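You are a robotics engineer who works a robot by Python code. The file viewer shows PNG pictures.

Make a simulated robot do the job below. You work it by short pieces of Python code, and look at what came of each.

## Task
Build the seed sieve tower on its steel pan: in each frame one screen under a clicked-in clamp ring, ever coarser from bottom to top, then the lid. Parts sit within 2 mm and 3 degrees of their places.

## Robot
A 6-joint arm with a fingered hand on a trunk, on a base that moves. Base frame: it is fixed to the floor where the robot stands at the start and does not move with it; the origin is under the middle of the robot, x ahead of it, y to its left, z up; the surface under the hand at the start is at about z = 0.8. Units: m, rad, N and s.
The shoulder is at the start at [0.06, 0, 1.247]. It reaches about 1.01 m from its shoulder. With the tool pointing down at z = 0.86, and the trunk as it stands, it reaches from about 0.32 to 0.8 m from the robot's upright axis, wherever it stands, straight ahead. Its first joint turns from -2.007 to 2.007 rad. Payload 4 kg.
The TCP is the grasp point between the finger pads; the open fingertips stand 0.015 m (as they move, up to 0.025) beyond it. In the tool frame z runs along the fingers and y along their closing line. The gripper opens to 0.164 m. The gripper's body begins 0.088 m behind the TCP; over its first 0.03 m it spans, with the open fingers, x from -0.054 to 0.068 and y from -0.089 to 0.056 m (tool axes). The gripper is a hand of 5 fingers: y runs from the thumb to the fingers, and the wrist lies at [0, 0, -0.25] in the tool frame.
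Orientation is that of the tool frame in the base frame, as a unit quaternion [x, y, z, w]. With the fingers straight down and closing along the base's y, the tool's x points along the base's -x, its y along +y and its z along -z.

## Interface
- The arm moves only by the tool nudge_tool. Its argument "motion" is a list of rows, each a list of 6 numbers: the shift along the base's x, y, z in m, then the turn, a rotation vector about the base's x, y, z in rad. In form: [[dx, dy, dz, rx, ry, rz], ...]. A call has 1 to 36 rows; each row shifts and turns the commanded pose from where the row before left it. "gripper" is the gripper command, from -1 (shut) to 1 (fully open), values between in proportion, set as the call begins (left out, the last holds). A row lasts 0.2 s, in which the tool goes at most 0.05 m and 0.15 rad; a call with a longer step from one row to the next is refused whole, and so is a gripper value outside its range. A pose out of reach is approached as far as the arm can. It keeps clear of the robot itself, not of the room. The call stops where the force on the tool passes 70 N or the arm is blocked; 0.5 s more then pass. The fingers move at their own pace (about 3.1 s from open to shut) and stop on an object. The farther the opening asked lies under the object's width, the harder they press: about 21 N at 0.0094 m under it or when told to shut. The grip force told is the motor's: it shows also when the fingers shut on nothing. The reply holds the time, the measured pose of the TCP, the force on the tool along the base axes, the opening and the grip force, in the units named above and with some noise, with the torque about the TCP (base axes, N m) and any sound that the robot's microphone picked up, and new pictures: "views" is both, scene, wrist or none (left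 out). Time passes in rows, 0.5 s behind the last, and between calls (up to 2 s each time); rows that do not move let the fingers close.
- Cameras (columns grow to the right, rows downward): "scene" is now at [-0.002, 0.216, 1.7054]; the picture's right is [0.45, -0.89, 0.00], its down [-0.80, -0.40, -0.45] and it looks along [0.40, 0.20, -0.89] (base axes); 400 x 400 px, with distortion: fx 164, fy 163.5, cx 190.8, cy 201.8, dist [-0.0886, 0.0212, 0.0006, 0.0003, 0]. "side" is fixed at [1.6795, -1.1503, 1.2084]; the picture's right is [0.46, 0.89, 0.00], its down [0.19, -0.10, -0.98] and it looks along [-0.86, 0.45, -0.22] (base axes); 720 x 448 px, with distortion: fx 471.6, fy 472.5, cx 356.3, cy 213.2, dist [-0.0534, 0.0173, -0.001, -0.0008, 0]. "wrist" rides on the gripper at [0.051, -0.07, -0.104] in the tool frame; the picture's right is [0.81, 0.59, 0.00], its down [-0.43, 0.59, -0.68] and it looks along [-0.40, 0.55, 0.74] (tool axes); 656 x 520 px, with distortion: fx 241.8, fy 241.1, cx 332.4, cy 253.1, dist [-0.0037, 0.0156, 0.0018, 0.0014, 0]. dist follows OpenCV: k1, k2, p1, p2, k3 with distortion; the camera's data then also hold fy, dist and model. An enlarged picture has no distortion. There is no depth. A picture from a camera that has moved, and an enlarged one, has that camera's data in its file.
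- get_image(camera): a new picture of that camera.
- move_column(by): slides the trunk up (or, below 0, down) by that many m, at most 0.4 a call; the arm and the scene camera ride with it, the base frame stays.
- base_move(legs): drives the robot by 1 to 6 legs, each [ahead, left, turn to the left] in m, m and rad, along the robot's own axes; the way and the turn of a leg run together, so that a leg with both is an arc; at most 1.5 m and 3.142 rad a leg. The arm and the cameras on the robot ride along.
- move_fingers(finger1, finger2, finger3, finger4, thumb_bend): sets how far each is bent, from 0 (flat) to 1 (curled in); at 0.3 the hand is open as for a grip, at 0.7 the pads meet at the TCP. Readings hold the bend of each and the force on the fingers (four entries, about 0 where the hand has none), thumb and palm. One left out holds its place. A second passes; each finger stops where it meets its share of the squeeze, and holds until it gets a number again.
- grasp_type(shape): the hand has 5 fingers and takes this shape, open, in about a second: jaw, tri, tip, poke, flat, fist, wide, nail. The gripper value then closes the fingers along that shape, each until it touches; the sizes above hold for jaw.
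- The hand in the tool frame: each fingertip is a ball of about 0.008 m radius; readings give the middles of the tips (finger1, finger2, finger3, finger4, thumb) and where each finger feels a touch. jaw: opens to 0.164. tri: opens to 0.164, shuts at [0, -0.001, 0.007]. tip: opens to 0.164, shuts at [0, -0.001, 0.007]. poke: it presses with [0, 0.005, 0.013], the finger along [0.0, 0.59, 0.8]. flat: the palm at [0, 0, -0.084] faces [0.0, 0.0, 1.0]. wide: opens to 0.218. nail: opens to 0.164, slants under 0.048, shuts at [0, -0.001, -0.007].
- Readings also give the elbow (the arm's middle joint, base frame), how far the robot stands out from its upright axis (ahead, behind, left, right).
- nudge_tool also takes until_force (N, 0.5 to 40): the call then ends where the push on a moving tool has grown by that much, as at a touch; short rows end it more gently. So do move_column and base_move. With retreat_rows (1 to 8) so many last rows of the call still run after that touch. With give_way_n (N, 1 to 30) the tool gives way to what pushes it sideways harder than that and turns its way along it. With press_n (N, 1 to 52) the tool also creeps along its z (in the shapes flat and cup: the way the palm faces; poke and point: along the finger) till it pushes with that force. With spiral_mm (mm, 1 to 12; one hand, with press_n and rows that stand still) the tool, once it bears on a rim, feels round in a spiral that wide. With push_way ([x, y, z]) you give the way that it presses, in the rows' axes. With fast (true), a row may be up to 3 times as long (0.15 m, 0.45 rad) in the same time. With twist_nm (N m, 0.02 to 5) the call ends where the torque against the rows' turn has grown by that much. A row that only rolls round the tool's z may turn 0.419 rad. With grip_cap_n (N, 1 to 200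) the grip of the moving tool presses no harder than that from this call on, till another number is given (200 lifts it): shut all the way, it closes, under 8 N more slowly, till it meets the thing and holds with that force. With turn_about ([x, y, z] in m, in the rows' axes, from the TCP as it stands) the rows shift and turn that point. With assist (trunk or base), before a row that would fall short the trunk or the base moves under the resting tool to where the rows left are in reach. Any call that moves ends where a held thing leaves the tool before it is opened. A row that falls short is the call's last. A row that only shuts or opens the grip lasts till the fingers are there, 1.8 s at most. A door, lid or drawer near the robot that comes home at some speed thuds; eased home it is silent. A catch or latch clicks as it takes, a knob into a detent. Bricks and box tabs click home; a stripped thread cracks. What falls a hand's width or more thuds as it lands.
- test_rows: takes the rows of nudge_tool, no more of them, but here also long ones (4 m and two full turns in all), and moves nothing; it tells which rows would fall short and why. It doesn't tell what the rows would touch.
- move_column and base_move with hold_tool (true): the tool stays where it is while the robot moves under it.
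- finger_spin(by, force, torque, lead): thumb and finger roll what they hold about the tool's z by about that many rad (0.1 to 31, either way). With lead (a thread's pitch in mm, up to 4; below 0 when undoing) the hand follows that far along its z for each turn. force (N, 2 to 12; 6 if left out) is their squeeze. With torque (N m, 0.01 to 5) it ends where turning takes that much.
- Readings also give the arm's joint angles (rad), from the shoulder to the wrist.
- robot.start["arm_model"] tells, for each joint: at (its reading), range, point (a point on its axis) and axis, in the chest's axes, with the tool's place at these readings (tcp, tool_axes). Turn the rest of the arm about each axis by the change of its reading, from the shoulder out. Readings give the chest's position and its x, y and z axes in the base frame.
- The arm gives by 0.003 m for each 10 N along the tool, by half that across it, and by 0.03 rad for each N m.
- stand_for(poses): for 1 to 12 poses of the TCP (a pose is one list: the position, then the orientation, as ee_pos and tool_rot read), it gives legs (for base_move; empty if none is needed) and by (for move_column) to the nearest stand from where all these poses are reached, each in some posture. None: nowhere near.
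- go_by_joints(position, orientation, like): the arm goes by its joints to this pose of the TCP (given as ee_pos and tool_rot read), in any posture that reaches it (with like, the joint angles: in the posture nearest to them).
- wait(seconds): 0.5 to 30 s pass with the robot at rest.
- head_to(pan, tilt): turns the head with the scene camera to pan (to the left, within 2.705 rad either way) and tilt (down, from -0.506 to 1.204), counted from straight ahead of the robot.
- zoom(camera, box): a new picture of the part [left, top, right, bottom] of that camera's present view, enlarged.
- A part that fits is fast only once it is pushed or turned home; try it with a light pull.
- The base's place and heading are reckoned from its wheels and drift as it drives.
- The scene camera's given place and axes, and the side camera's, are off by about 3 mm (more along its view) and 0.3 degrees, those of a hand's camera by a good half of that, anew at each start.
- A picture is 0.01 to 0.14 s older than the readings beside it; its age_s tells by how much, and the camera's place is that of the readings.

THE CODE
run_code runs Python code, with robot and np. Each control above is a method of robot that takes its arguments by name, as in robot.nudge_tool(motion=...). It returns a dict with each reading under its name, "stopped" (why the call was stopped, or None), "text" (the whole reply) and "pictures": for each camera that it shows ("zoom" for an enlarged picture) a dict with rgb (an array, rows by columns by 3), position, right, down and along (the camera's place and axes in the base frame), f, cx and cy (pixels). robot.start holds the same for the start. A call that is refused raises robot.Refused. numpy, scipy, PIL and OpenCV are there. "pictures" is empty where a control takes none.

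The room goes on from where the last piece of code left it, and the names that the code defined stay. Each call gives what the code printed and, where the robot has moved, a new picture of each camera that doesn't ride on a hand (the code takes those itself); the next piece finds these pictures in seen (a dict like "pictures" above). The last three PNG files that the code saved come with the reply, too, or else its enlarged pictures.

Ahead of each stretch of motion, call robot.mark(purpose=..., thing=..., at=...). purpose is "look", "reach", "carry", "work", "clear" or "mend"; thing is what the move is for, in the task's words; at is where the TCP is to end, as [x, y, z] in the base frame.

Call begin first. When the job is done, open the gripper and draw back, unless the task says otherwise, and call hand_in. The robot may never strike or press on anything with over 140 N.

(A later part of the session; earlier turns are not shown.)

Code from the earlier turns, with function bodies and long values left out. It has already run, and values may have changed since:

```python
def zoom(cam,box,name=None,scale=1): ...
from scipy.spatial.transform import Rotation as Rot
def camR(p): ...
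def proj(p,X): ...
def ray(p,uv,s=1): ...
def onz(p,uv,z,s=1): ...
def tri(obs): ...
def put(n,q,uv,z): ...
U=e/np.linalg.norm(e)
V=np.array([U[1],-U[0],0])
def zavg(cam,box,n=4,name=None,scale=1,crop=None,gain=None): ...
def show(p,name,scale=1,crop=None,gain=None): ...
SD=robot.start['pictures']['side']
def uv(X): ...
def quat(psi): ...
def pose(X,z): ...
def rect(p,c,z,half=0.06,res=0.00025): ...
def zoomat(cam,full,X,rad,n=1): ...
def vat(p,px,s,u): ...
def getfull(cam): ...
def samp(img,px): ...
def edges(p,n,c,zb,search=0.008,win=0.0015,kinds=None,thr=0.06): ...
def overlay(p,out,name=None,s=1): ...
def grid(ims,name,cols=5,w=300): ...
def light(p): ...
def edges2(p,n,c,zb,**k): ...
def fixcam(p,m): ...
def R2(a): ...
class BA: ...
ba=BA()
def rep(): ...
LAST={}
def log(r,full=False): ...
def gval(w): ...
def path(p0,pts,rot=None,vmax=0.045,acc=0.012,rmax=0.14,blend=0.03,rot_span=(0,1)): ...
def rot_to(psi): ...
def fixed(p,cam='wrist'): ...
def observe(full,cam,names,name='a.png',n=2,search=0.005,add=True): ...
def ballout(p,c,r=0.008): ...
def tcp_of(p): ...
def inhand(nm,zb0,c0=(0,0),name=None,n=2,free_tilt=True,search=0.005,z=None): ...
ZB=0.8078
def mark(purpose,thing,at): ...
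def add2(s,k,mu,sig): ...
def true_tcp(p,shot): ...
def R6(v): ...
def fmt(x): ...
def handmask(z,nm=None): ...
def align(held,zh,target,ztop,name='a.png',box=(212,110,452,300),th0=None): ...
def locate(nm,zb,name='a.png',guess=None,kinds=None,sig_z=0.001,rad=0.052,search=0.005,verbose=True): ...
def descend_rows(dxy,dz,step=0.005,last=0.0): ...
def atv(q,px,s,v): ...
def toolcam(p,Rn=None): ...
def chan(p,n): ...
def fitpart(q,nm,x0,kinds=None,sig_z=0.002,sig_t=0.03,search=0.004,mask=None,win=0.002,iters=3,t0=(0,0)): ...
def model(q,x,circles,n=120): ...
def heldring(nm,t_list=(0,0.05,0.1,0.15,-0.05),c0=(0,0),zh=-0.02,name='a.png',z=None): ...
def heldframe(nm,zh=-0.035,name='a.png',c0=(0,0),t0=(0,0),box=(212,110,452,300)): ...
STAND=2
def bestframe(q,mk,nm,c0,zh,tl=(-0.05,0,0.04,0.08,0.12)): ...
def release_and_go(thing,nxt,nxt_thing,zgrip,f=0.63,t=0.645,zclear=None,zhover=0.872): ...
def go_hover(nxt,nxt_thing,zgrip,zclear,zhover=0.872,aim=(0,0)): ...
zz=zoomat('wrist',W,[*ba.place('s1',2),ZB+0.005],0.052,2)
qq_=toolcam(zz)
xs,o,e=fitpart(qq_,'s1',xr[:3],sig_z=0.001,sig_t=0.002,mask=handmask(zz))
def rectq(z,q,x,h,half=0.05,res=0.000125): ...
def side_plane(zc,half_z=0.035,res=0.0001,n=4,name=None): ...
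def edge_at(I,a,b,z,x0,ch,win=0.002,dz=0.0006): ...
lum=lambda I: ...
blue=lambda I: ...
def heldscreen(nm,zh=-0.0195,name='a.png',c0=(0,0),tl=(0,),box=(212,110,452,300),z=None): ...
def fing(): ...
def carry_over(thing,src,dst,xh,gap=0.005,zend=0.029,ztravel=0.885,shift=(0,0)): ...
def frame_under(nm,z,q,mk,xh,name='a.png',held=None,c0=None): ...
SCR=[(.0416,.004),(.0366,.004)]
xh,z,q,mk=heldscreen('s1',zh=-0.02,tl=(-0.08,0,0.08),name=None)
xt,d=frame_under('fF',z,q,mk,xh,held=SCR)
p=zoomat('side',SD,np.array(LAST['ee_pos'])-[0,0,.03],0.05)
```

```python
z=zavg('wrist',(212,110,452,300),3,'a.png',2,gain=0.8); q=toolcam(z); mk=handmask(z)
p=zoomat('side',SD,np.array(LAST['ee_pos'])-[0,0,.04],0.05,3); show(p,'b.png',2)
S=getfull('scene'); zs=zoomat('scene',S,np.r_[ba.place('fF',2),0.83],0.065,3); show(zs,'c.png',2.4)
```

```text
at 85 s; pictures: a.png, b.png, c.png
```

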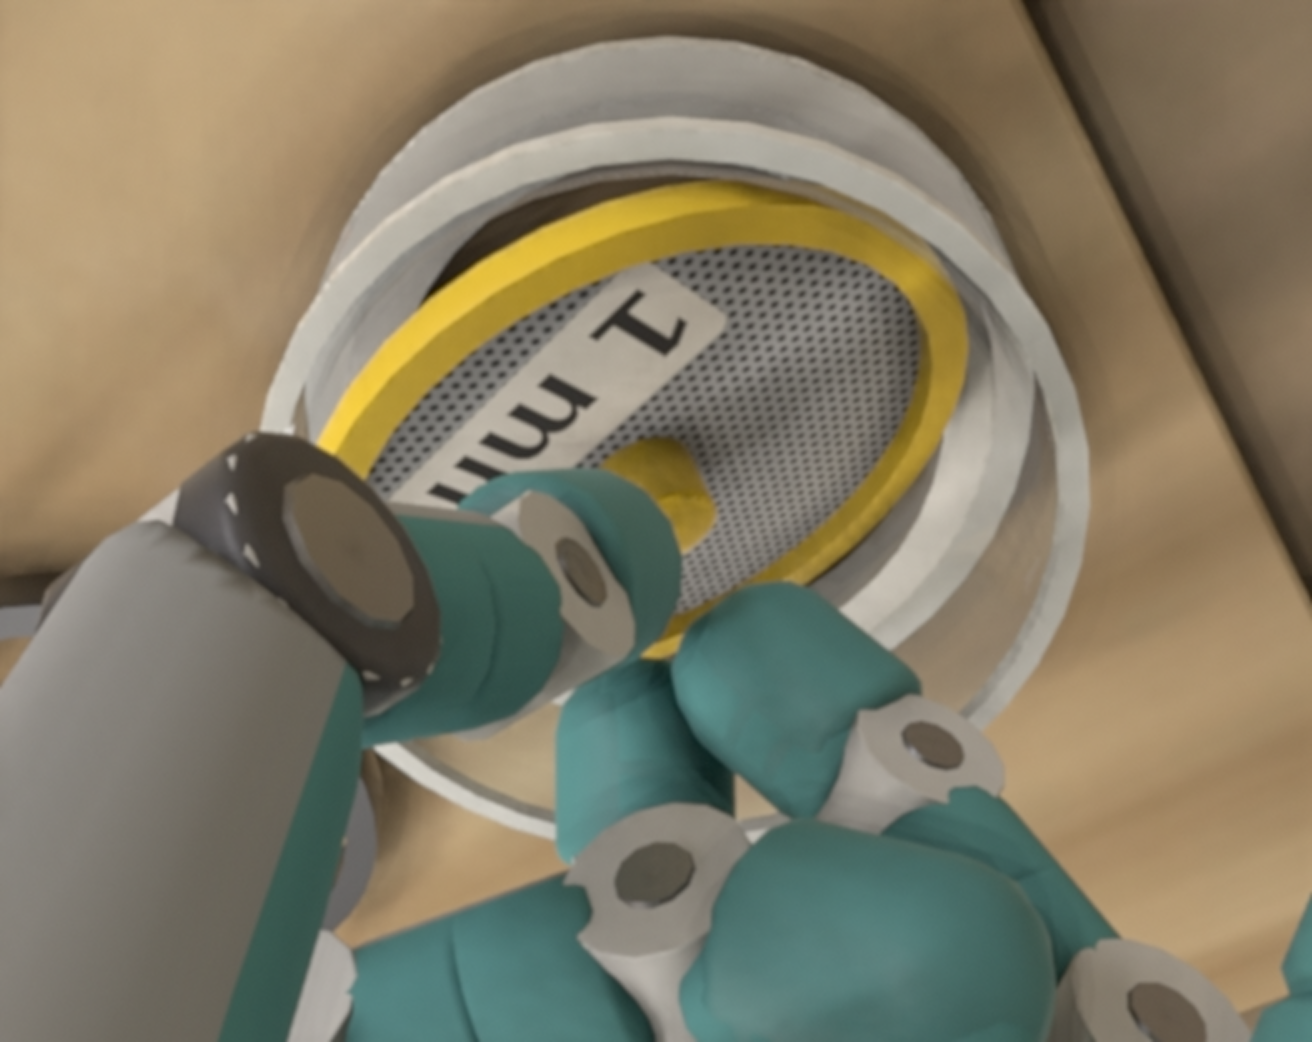

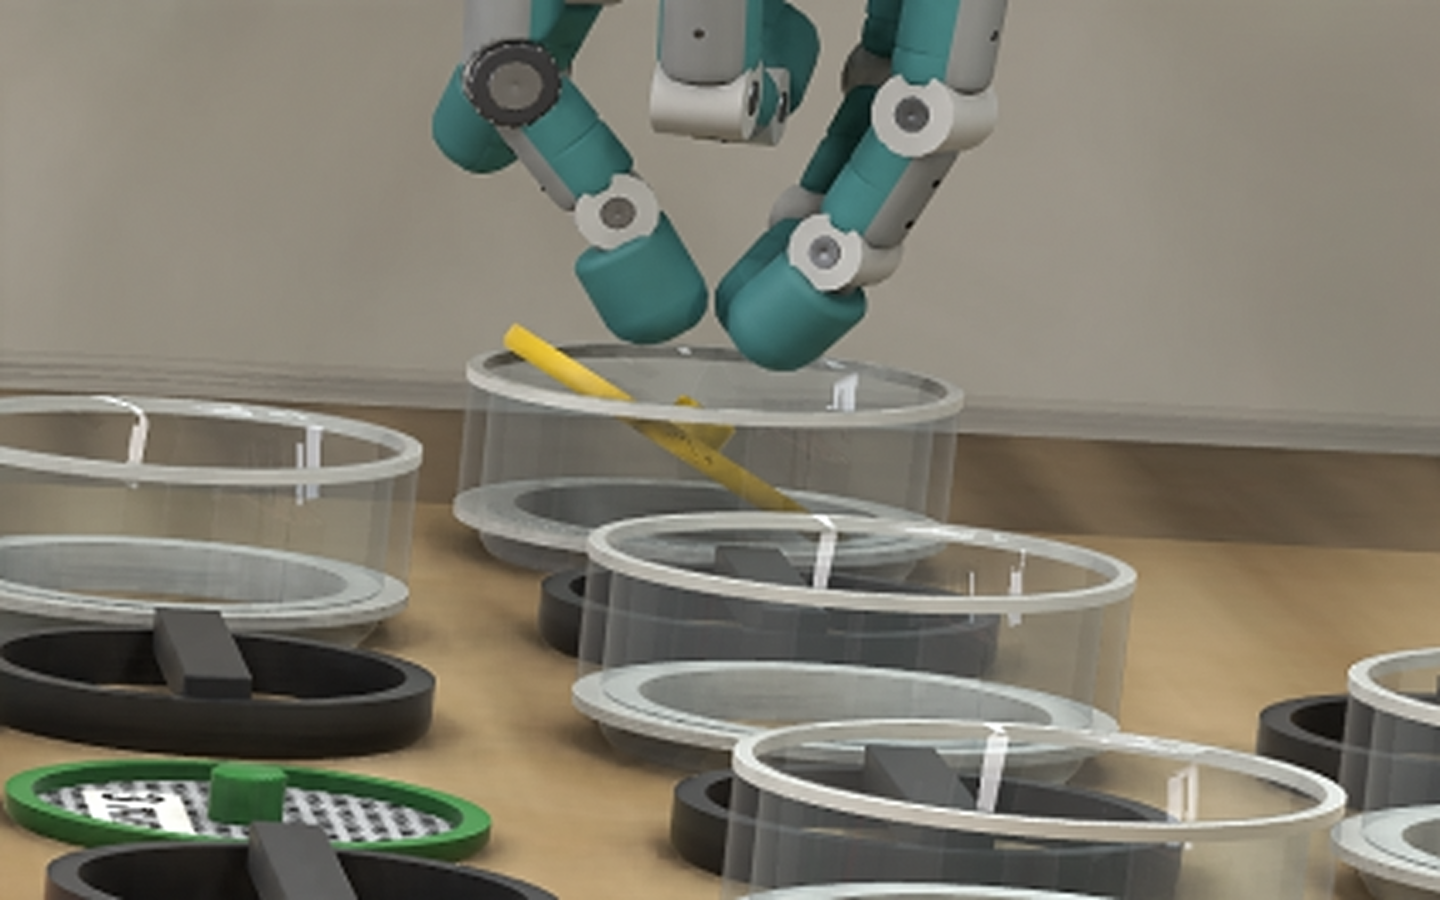

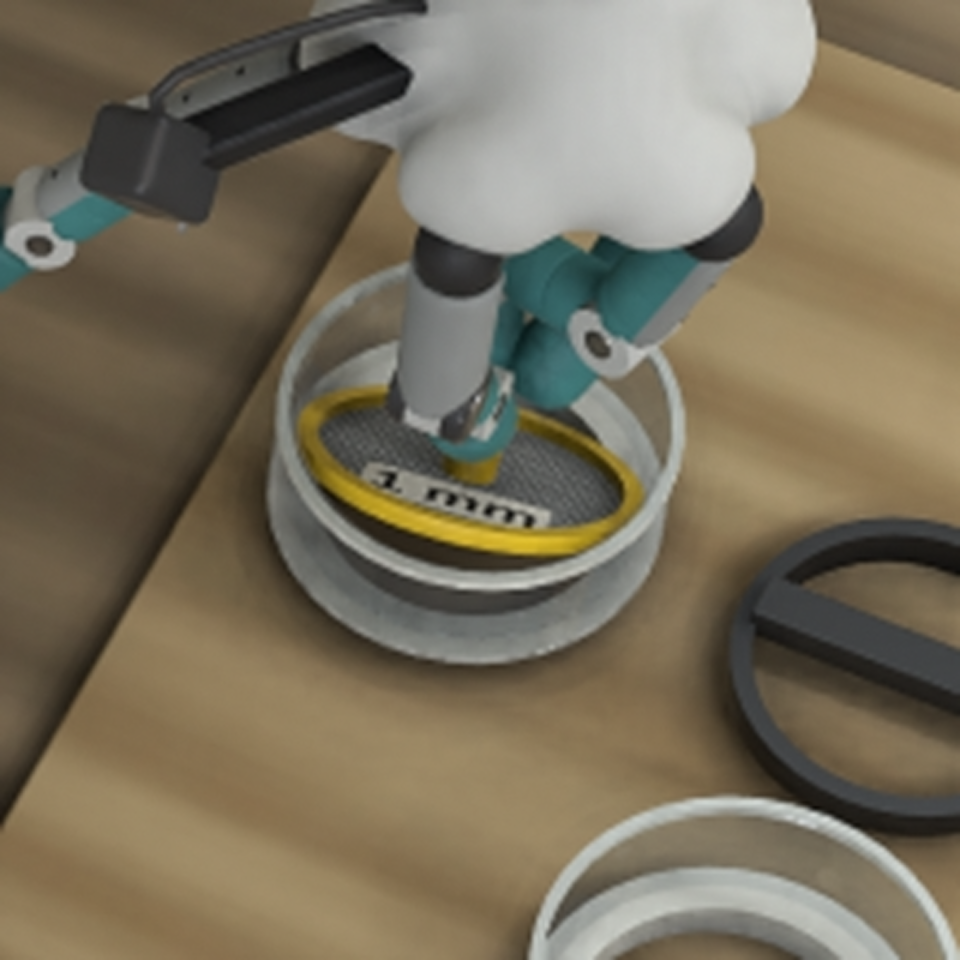

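```python
best=None
for tu in(0.45,0.52,0.58):
  for tv in(-0.1,0,0.1):
    for zc,vc in((-0.034,-0.006),(-0.037,-0.008),(-0.031,-0.004)):
        try: xs_,o1,e1=fitpart(q,'s1',[*(vc*V+0.002*U)[:2],zc],mask=mk,sig_z=0.005,sig_t=0.2,t0=(U*tu+V*tv)[:2],search=0.003,iters=3)
        except Exception as ex: continue
        sc=e1/np.sqrt(sum(len(p_) for k,p_ in o1))
        if best is None or sc<best[3]: best=(xs_,o1,e1,sc)
xs_=best[0]; print(fmt(xs_),best[2],[len(p_) for k,p_ in best[1]]); print('frame',fmt(xt))
overlay(z,model(q,xs_,[(.0416,.004),(.0366,.004),(.0416,0),(.0065,.0103)],90),'a.png',2)
R=Rot.from_rotvec([xs_[3],xs_[4],0]).as_matrix()
for a_ in range(0,360,15):
    e_=np.cos(np.radians(a_))*U+np.sin(np.radians(a_))*V; out=[]
    for h_ in(0,0.004):
        P=xs_[:3]+R@(0.0416*e_+[0,0,h_])-xt[:3]; out+=[round(1000*v_,1) for v_ in(P@U,P@V,P[2],np.hypot(P[0],P[1]))]
    print(a_,'bottom u,v,z,r',[float(o) for o in out[:4]],'top',[float(o) for o in out[4:]])
# the frame's inner opening
A=rectq(zz,qq_,xs,0.0015)
```

```text
u,v,z mm [  0.7  -6.1 -38.3] tilt deg [31.1 -5.8] 0.7892202982103663 [33, 41, 45]
frame u,v,z mm [  1.7  -0.6 -62.6] tilt deg [ 0. -0.]
0 bottom u,v,z,r [40.4, -6.7, 20.3, 40.9] top [40.8, -4.6, 23.7, 41.0]
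15 bottom u,v,z,r [38.7, 2.6, 14.9, 38.8] top [39.1, 4.6, 18.3, 39.3]
30 bottom u,v,z,r [34.3, 11.3, 10.1, 36.1] top [34.6, 13.3, 13.5, 37.1]
45 bottom u,v,z,r [27.5, 18.8, 6.3, 33.3] top [27.8, 20.9, 9.7, 34.8]
60 bottom u,v,z,r [18.7, 24.7, 3.7, 31.0] top [19.1, 26.8, 7.1, 32.9]
75 bottom u,v,z,r [8.6, 28.5, 2.5, 29.8] top [9.0, 30.6, 5.9, 31.9]
90 bottom u,v,z,r [-2.1, 30.1, 2.8, 30.1] top [-1.8, 32.1, 6.2, 32.2]
105 bottom u,v,z,r [-12.8, 29.1, 4.6, 31.8] top [-12.4, 31.2, 8.0, 33.6]
120 bottom u,v,z,r [-22.7, 25.8, 7.7, 34.4] top [-22.3, 27.9, 11.1, 35.7]
135 bottom u,v,z,r [-31.1, 20.4, 11.9, 37.2] top [-30.7, 22.5, 15.3, 38.0]
150 bottom u,v,z,r [-37.4, 13.2, 17.0, 39.7] top [-37.0, 15.3, 20.4, 40.1]
165 bottom u,v,z,r [-41.3, 4.7, 22.6, 41.6] top [-40.9, 6.8, 26.0, 41.5]
180 bottom u,v,z,r [-42.4, -4.4, 28.3, 42.6] top [-42.0, -2.4, 31.7, 42.1]
195 bottom u,v,z,r [-40.7, -13.7, 33.7, 43.0] top [-40.3, -11.6, 37.1, 42.0]
210 bottom u,v,z,r [-36.3, -22.4, 38.5, 42.7] top [-35.9, -20.3, 41.9, 41.3]
225 bottom u,v,z,r [-29.5, -30.0, 42.3, 42.0] top [-29.1, -27.9, 45.7, 40.3]
240 bottom u,v,z,r [-20.8, -35.8, 44.9, 41.4] top [-20.4, -33.8, 48.3, 39.4]
255 bottom u,v,z,r [-10.7, -39.7, 46.1, 41.1] top [-10.3, -37.6, 49.5, 39.0]
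270 bottom u,v,z,r [0.1, -41.2, 45.8, 41.2] top [0.5, -39.1, 49.2, 39.1]
285 bottom u,v,z,r [10.8, -40.2, 44.0, 41.7] top [11.2, -38.2, 47.4, 39.8]
300 bottom u,v,z,r [20.6, -37.0, 40.9, 42.3] top [21.0, -34.9, 44.3, 40.7]
315 bottom u,v,z,r [29.0, -31.5, 36.6, 42.9] top [29.4, -29.5, 40.0, 41.6]
330 bottom u,v,z,r [35.4, -24.3, 31.6, 42.9] top [35.8, -22.3, 35.0, 42.1]
345 bottom u,v,z,r [39.2, -15.9, 26.0, 42.3] top [39.6, -13.8, 29.4, 42.0]
at 85 s; pictures: a.png
```

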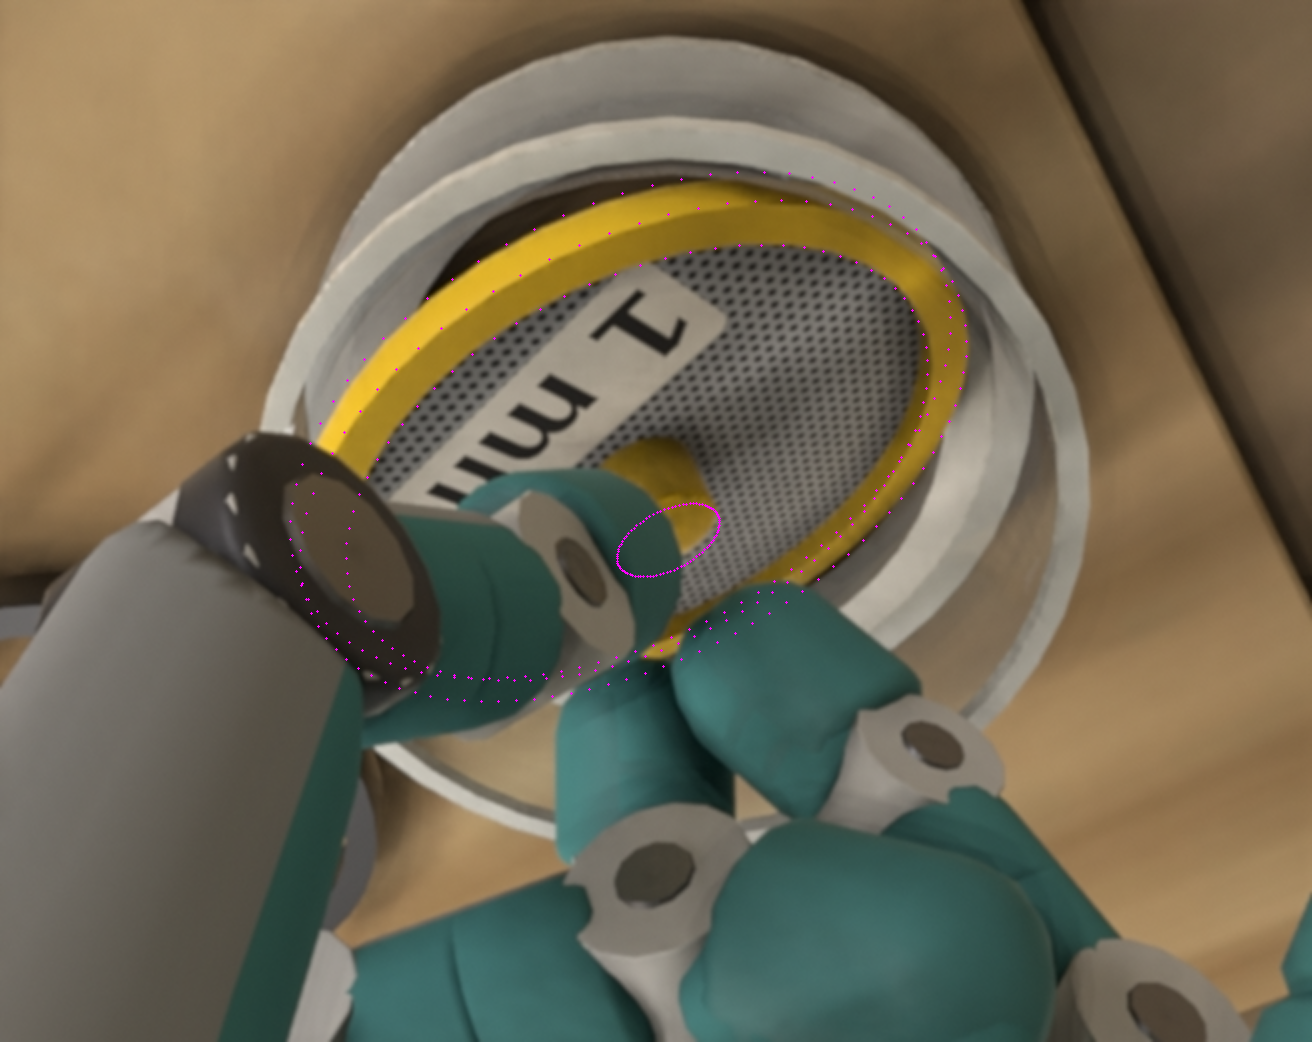

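```python
now=np.array(LAST['ee_pos']); FC=now+xt[:3]
tg=np.r_[(FC+(-0.004*U-0.033*V))[:2],now[2]+0.011]
mark('mend','1 mm screen',[*tg[:2],ZB+0.029])
log(robot.nudge_tool(motion=path(now,[now+[0,0,0.011],tg],acc=0.008,blend=0.005)))
log(robot.move_fingers(finger2=0.69,finger3=0.69,thumb_bend=0.60)); fing()
z=zavg('wrist',(212,110,492,332),2,'a.png',2,gain=0.8); q=toolcam(z); mk=handmask(z)
xt2,o2,e2=fitpart(q,'fF',[*(FC-np.array(LAST['ee_pos']))],sig_z=0.0008,sig_t=0.002,mask=mk,search=0.005); print(fmt(xt2),e2)
p=zoomat('side',SD,np.array(LAST['ee_pos'])-[0,0,.035]+0.02*V,0.05,2); show(p,'b.png',2)
```

```text
t: 85.9 | ee_pos: [0.1351, 0.8162, 0.8823] | force: [-0.6, 0.0, 0.3] | ft_torque: [0.05, 0.0, 0.0] | grip_width: 0.1024 | grip_force: 0.0 | finger forces: [0.1, 0.1, 0.0, 0.1, 0.1, 0.1] | joints allow a turn about the tool's z of: [2.269, -3.491]
t: 87.1 | ee_pos: [0.135, 0.8163, 0.8825] | force: [1.0, 0.2, 0.9] | mean force: [0.0, -0.07, -0.19] | ft_torque: [0.02, 0.0, 0.03] | grip_width: 0.1001 | grip_force: 0.0 | finger forces: [0.1, 0.0, 0.0, 0.1, 0.1, 0.0]
  bend [0.0, 0.69, 0.68, 1.0, 0.61] tips [[0.0066, 0.0083, 0.0074], [-0.0066, 0.0093, 0.0073], [-0.0005, -0.0223, 0.0045]]
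u,v,z mm [  4.   32.3 -73.7] tilt deg [0.1 0. ] 0.6544723536872771
at 87 s; pictures: scene, side, a.png, b.png
```

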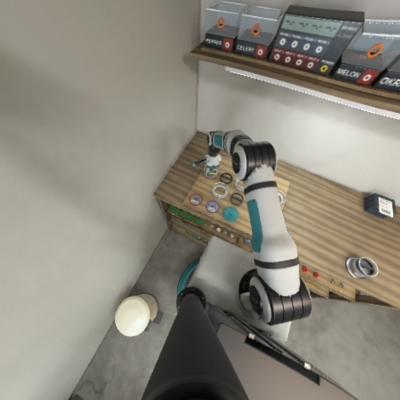

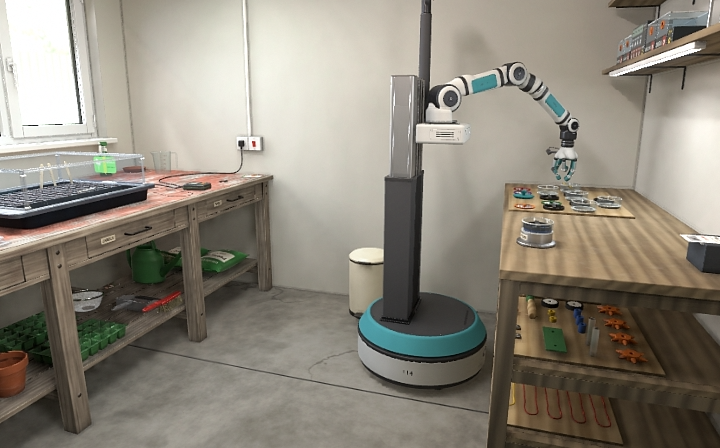

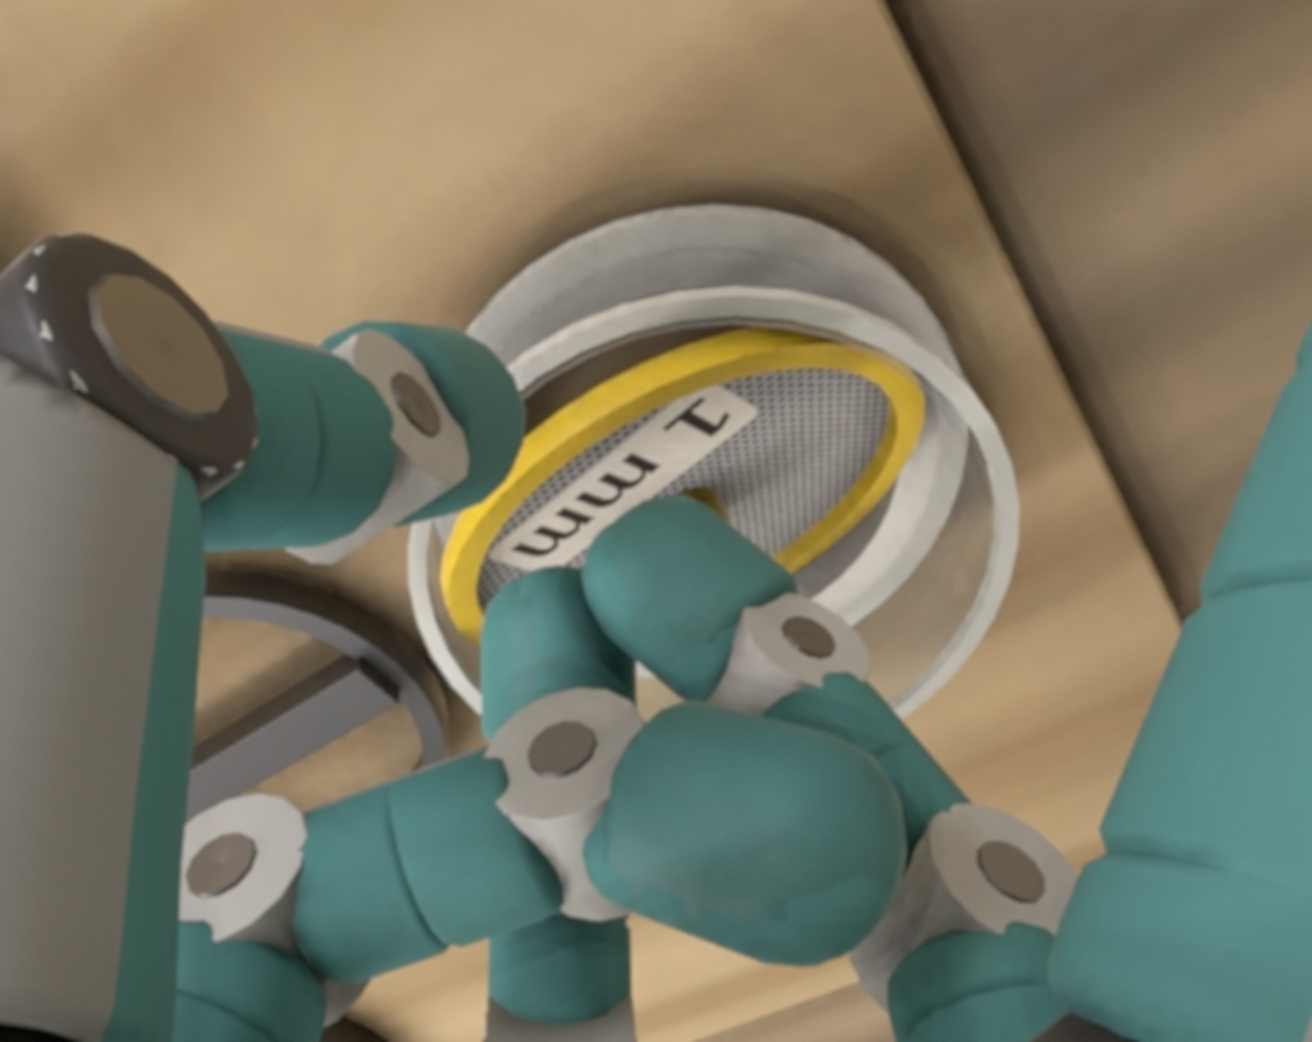

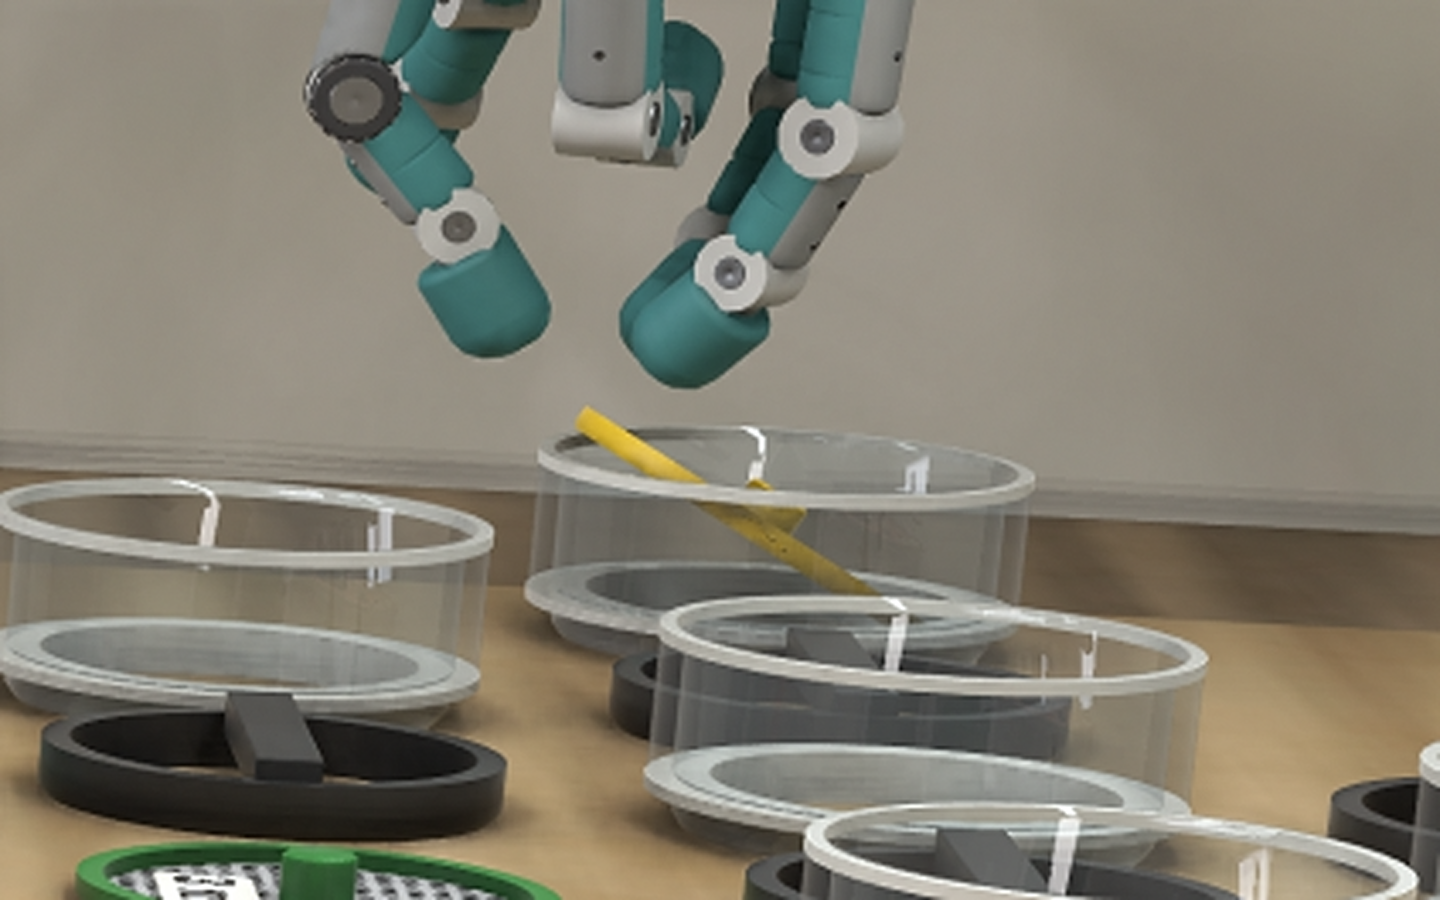

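```python
log(robot.move_fingers(thumb_bend=0.56)); fing()
rows=[R6([*(-0.003*V)[:2],-0.004])]+[R6([0,0,-0.004])]*7
log(robot.nudge_tool(motion=rows,until_force=3),True)
z=zavg('wrist',(212,110,492,332),2,'a.png',2,gain=0.8); q=toolcam(z); mk=handmask(z)
p=zoomat('side',SD,FC+[0,0,.035],0.05,2); show(p,'b.png',2)
```

```text
t: 88.0 | ee_pos: [0.135, 0.8163, 0.8825] | force: [0.1, -0.2, 0.4] | mean force: [-0.13, -0.15, 0.08] | ft_torque: [-0.01, 0.0, -0.02] | grip_width: 0.0993 | grip_force: 0.2 | finger forces: [0.0, 0.0, 0.0, 0.0, 0.0, 0.0]
  bend [0.0, 0.69, 0.68, 1.0, 0.57] tips [[0.0066, 0.0083, 0.0074], [-0.0065, 0.0087, 0.0073], [-0.0002, -0.0353, 0.0077]]
t: 89.9
ee_pos: [0.1331, 0.8147, 0.864]
tool_rot: [0.385, 0.923, 0.0, -0.002]
force: [0.5, 0.1, 0.2]
ft_torque: [-0.01, 0.0, -0.02]
grip_width: 0.0993
grip_force: 0.0
shape: fingers
bend: [0.0, 0.68, 0.69, 1.0, 0.57]
finger forces: [0.0, 0.0, 0.1, 0.0, 0.0, 0.0]
fingertips: [[0.1131, -0.0372, -0.0106], [0.0066, 0.0083, 0.0074], [-0.0065, 0.0087, 0.0073], [0.0202, 0.0055, -0.0464], [-0.0002, -0.0353, 0.0077]]
joint angles: [-0.614, 1.169, 0.0, 1.107, 0.005, 0.862, 0.614]
elbow: [0.0798, 0.4844, 1.349]
joints allow a turn about the tool's z of: [2.269, -3.491]
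trunk travel left (down, up): [-0.775, 0.215]
robot x, y, heading: [-0.0274, 0.1001, 0.783]
stands out: [0.673, 0.335, 0.517, 0.309]
chest position: [-0.0252, 0.1093, 1.2459]
chest axes: [[0.7072, 0.707, -0.0019], [-0.707, 0.7072, -0.0025], [-0.0004, 0.0031, 1.0]]
head pan, tilt: [0.463, 1.107]
stopped in row 7: the force on the tool changed by as much as was asked; the commanded pose now lies on the row's line, as far along as the tool got
at 90 s; pictures: scene, side, a.png, b.png
```

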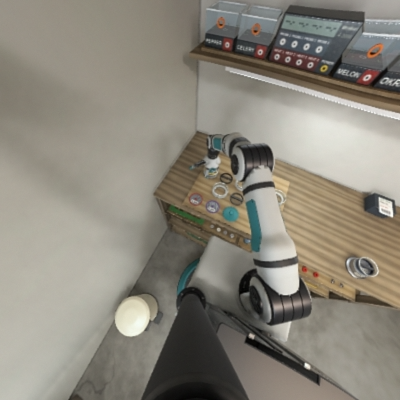

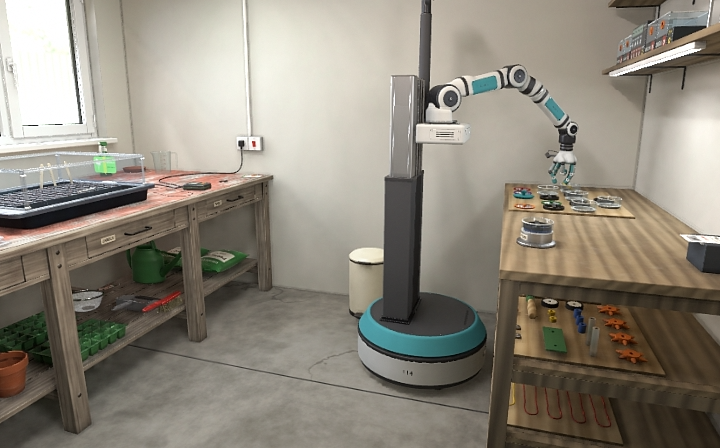

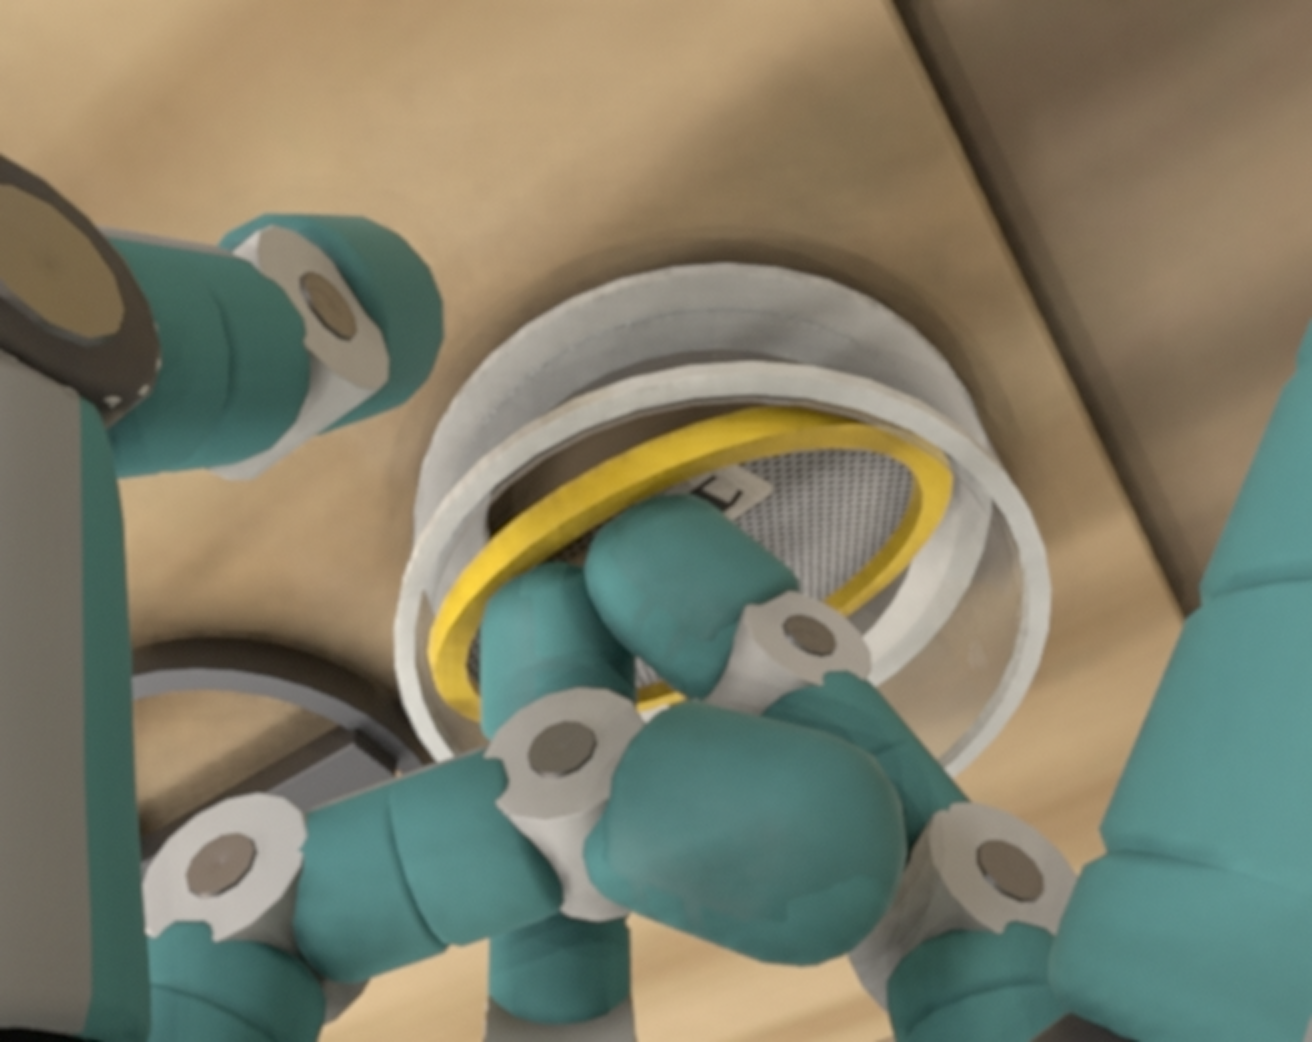

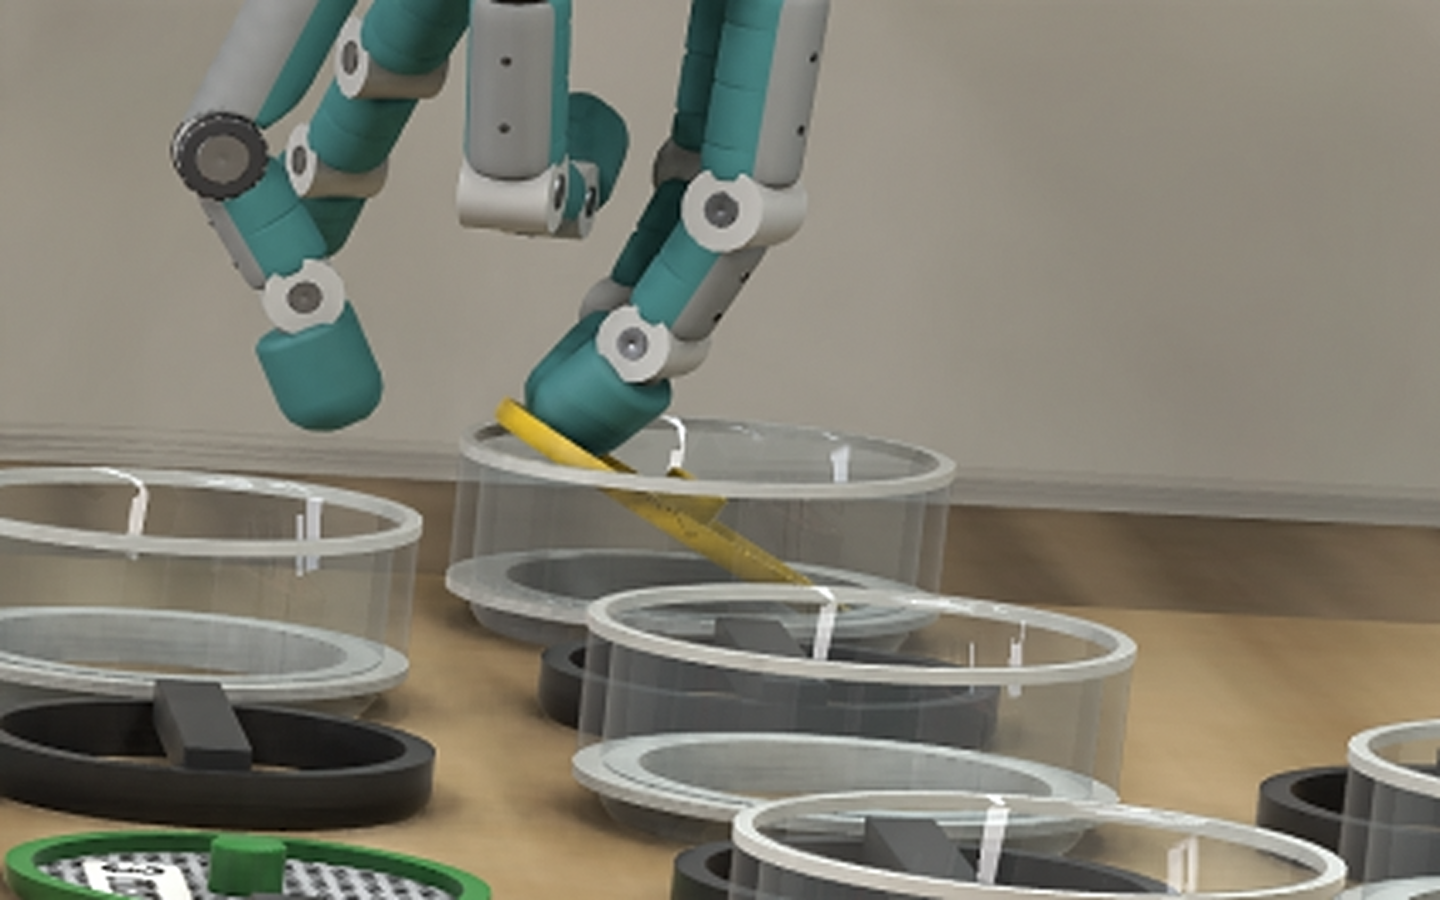

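```python
T=np.array(LAST['ee_pos'])
xt2,o2,e2=fitpart(q,'fF',[*(FC-T-0.0013*V)],sig_z=0.0008,sig_t=0.002,mask=mk,search=0.005); print('frame',fmt(xt2),e2)
xs2,o1,e1=fitpart(q,'s1',xt2[:3]+xs_[:3]-xt[:3],mask=mk,sig_z=0.002,sig_t=0.05,t0=xs_[3:],search=0.002); print('screen',fmt(xs2),e1)
R=Rot.from_rotvec([xs2[3],xs2[4],0]).as_matrix(); a_=np.radians(np.arange(0,360,3))
rim=xs2[:3]+(np.c_[0.0412*np.cos(a_),0.0412*np.sin(a_),0.004+0*a_])@R.T; top=rim[rim[:,2].argmax()]; print('highest point from TCP',uv(top))
dv=top@V-0.0085+0.0015; du=top@U
rows=path(T,[T+[0,0,0.015],T+[0,0,0.015]+dv*V+du*U],acc=0.008,blend=0.004)
log(robot.nudge_tool(motion=rows))
log(robot.nudge_tool(motion=[R6([0,0,-0.002])]*7,until_force=4))
z=zavg('wrist',(212,110,492,332),2,'a.png',2,gain=0.8); q=toolcam(z); mk=handmask(z)
p=zoomat('side',SD,FC+[0,0,.035],0.05,2); show(p,'b.png',2)
```

```text
frame u,v,z mm [  2.7  33.5 -56.3] tilt deg [0.1 0. ] 0.6336406312626441
screen u,v,z mm [  1.6  29.1 -34.8] tilt deg [29.9 -2.7] 1.567008973792725
highest point from TCP [[-0.0025 -0.0043 -0.0107]]
t: 90.7 | ee_pos: [0.1262, 0.8042, 0.8793] | force: [-0.1, -0.4, 0.2] | ft_torque: [0.03, 0.02, 0.06] | grip_width: 0.0993 | grip_force: 0.0 | finger forces: [0.1, 0.1, 0.0, 0.1, 0.0, 0.1] | joints allow a turn about the tool's z of: [2.269, -3.491]
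t: 92.5 | ee_pos: [0.1268, 0.8057, 0.8718] | force: [0.4, 0.3, 1.0] | ft_torque: [0.02, 0.02, 0.01] | grip_width: 0.0993 | grip_force: 0.0 | finger forces: [0.0, 0.1, 0.0, 0.0, 0.0, 0.0] | joints allow a turn about the tool's z of: [2.269, -3.491] | stopped in row 7: the force on the tool changed by as much as was asked; the commanded pose now lies on the row's line, as far along as the tool got
at 93 s; pictures: scene, side, a.png, b.png
```

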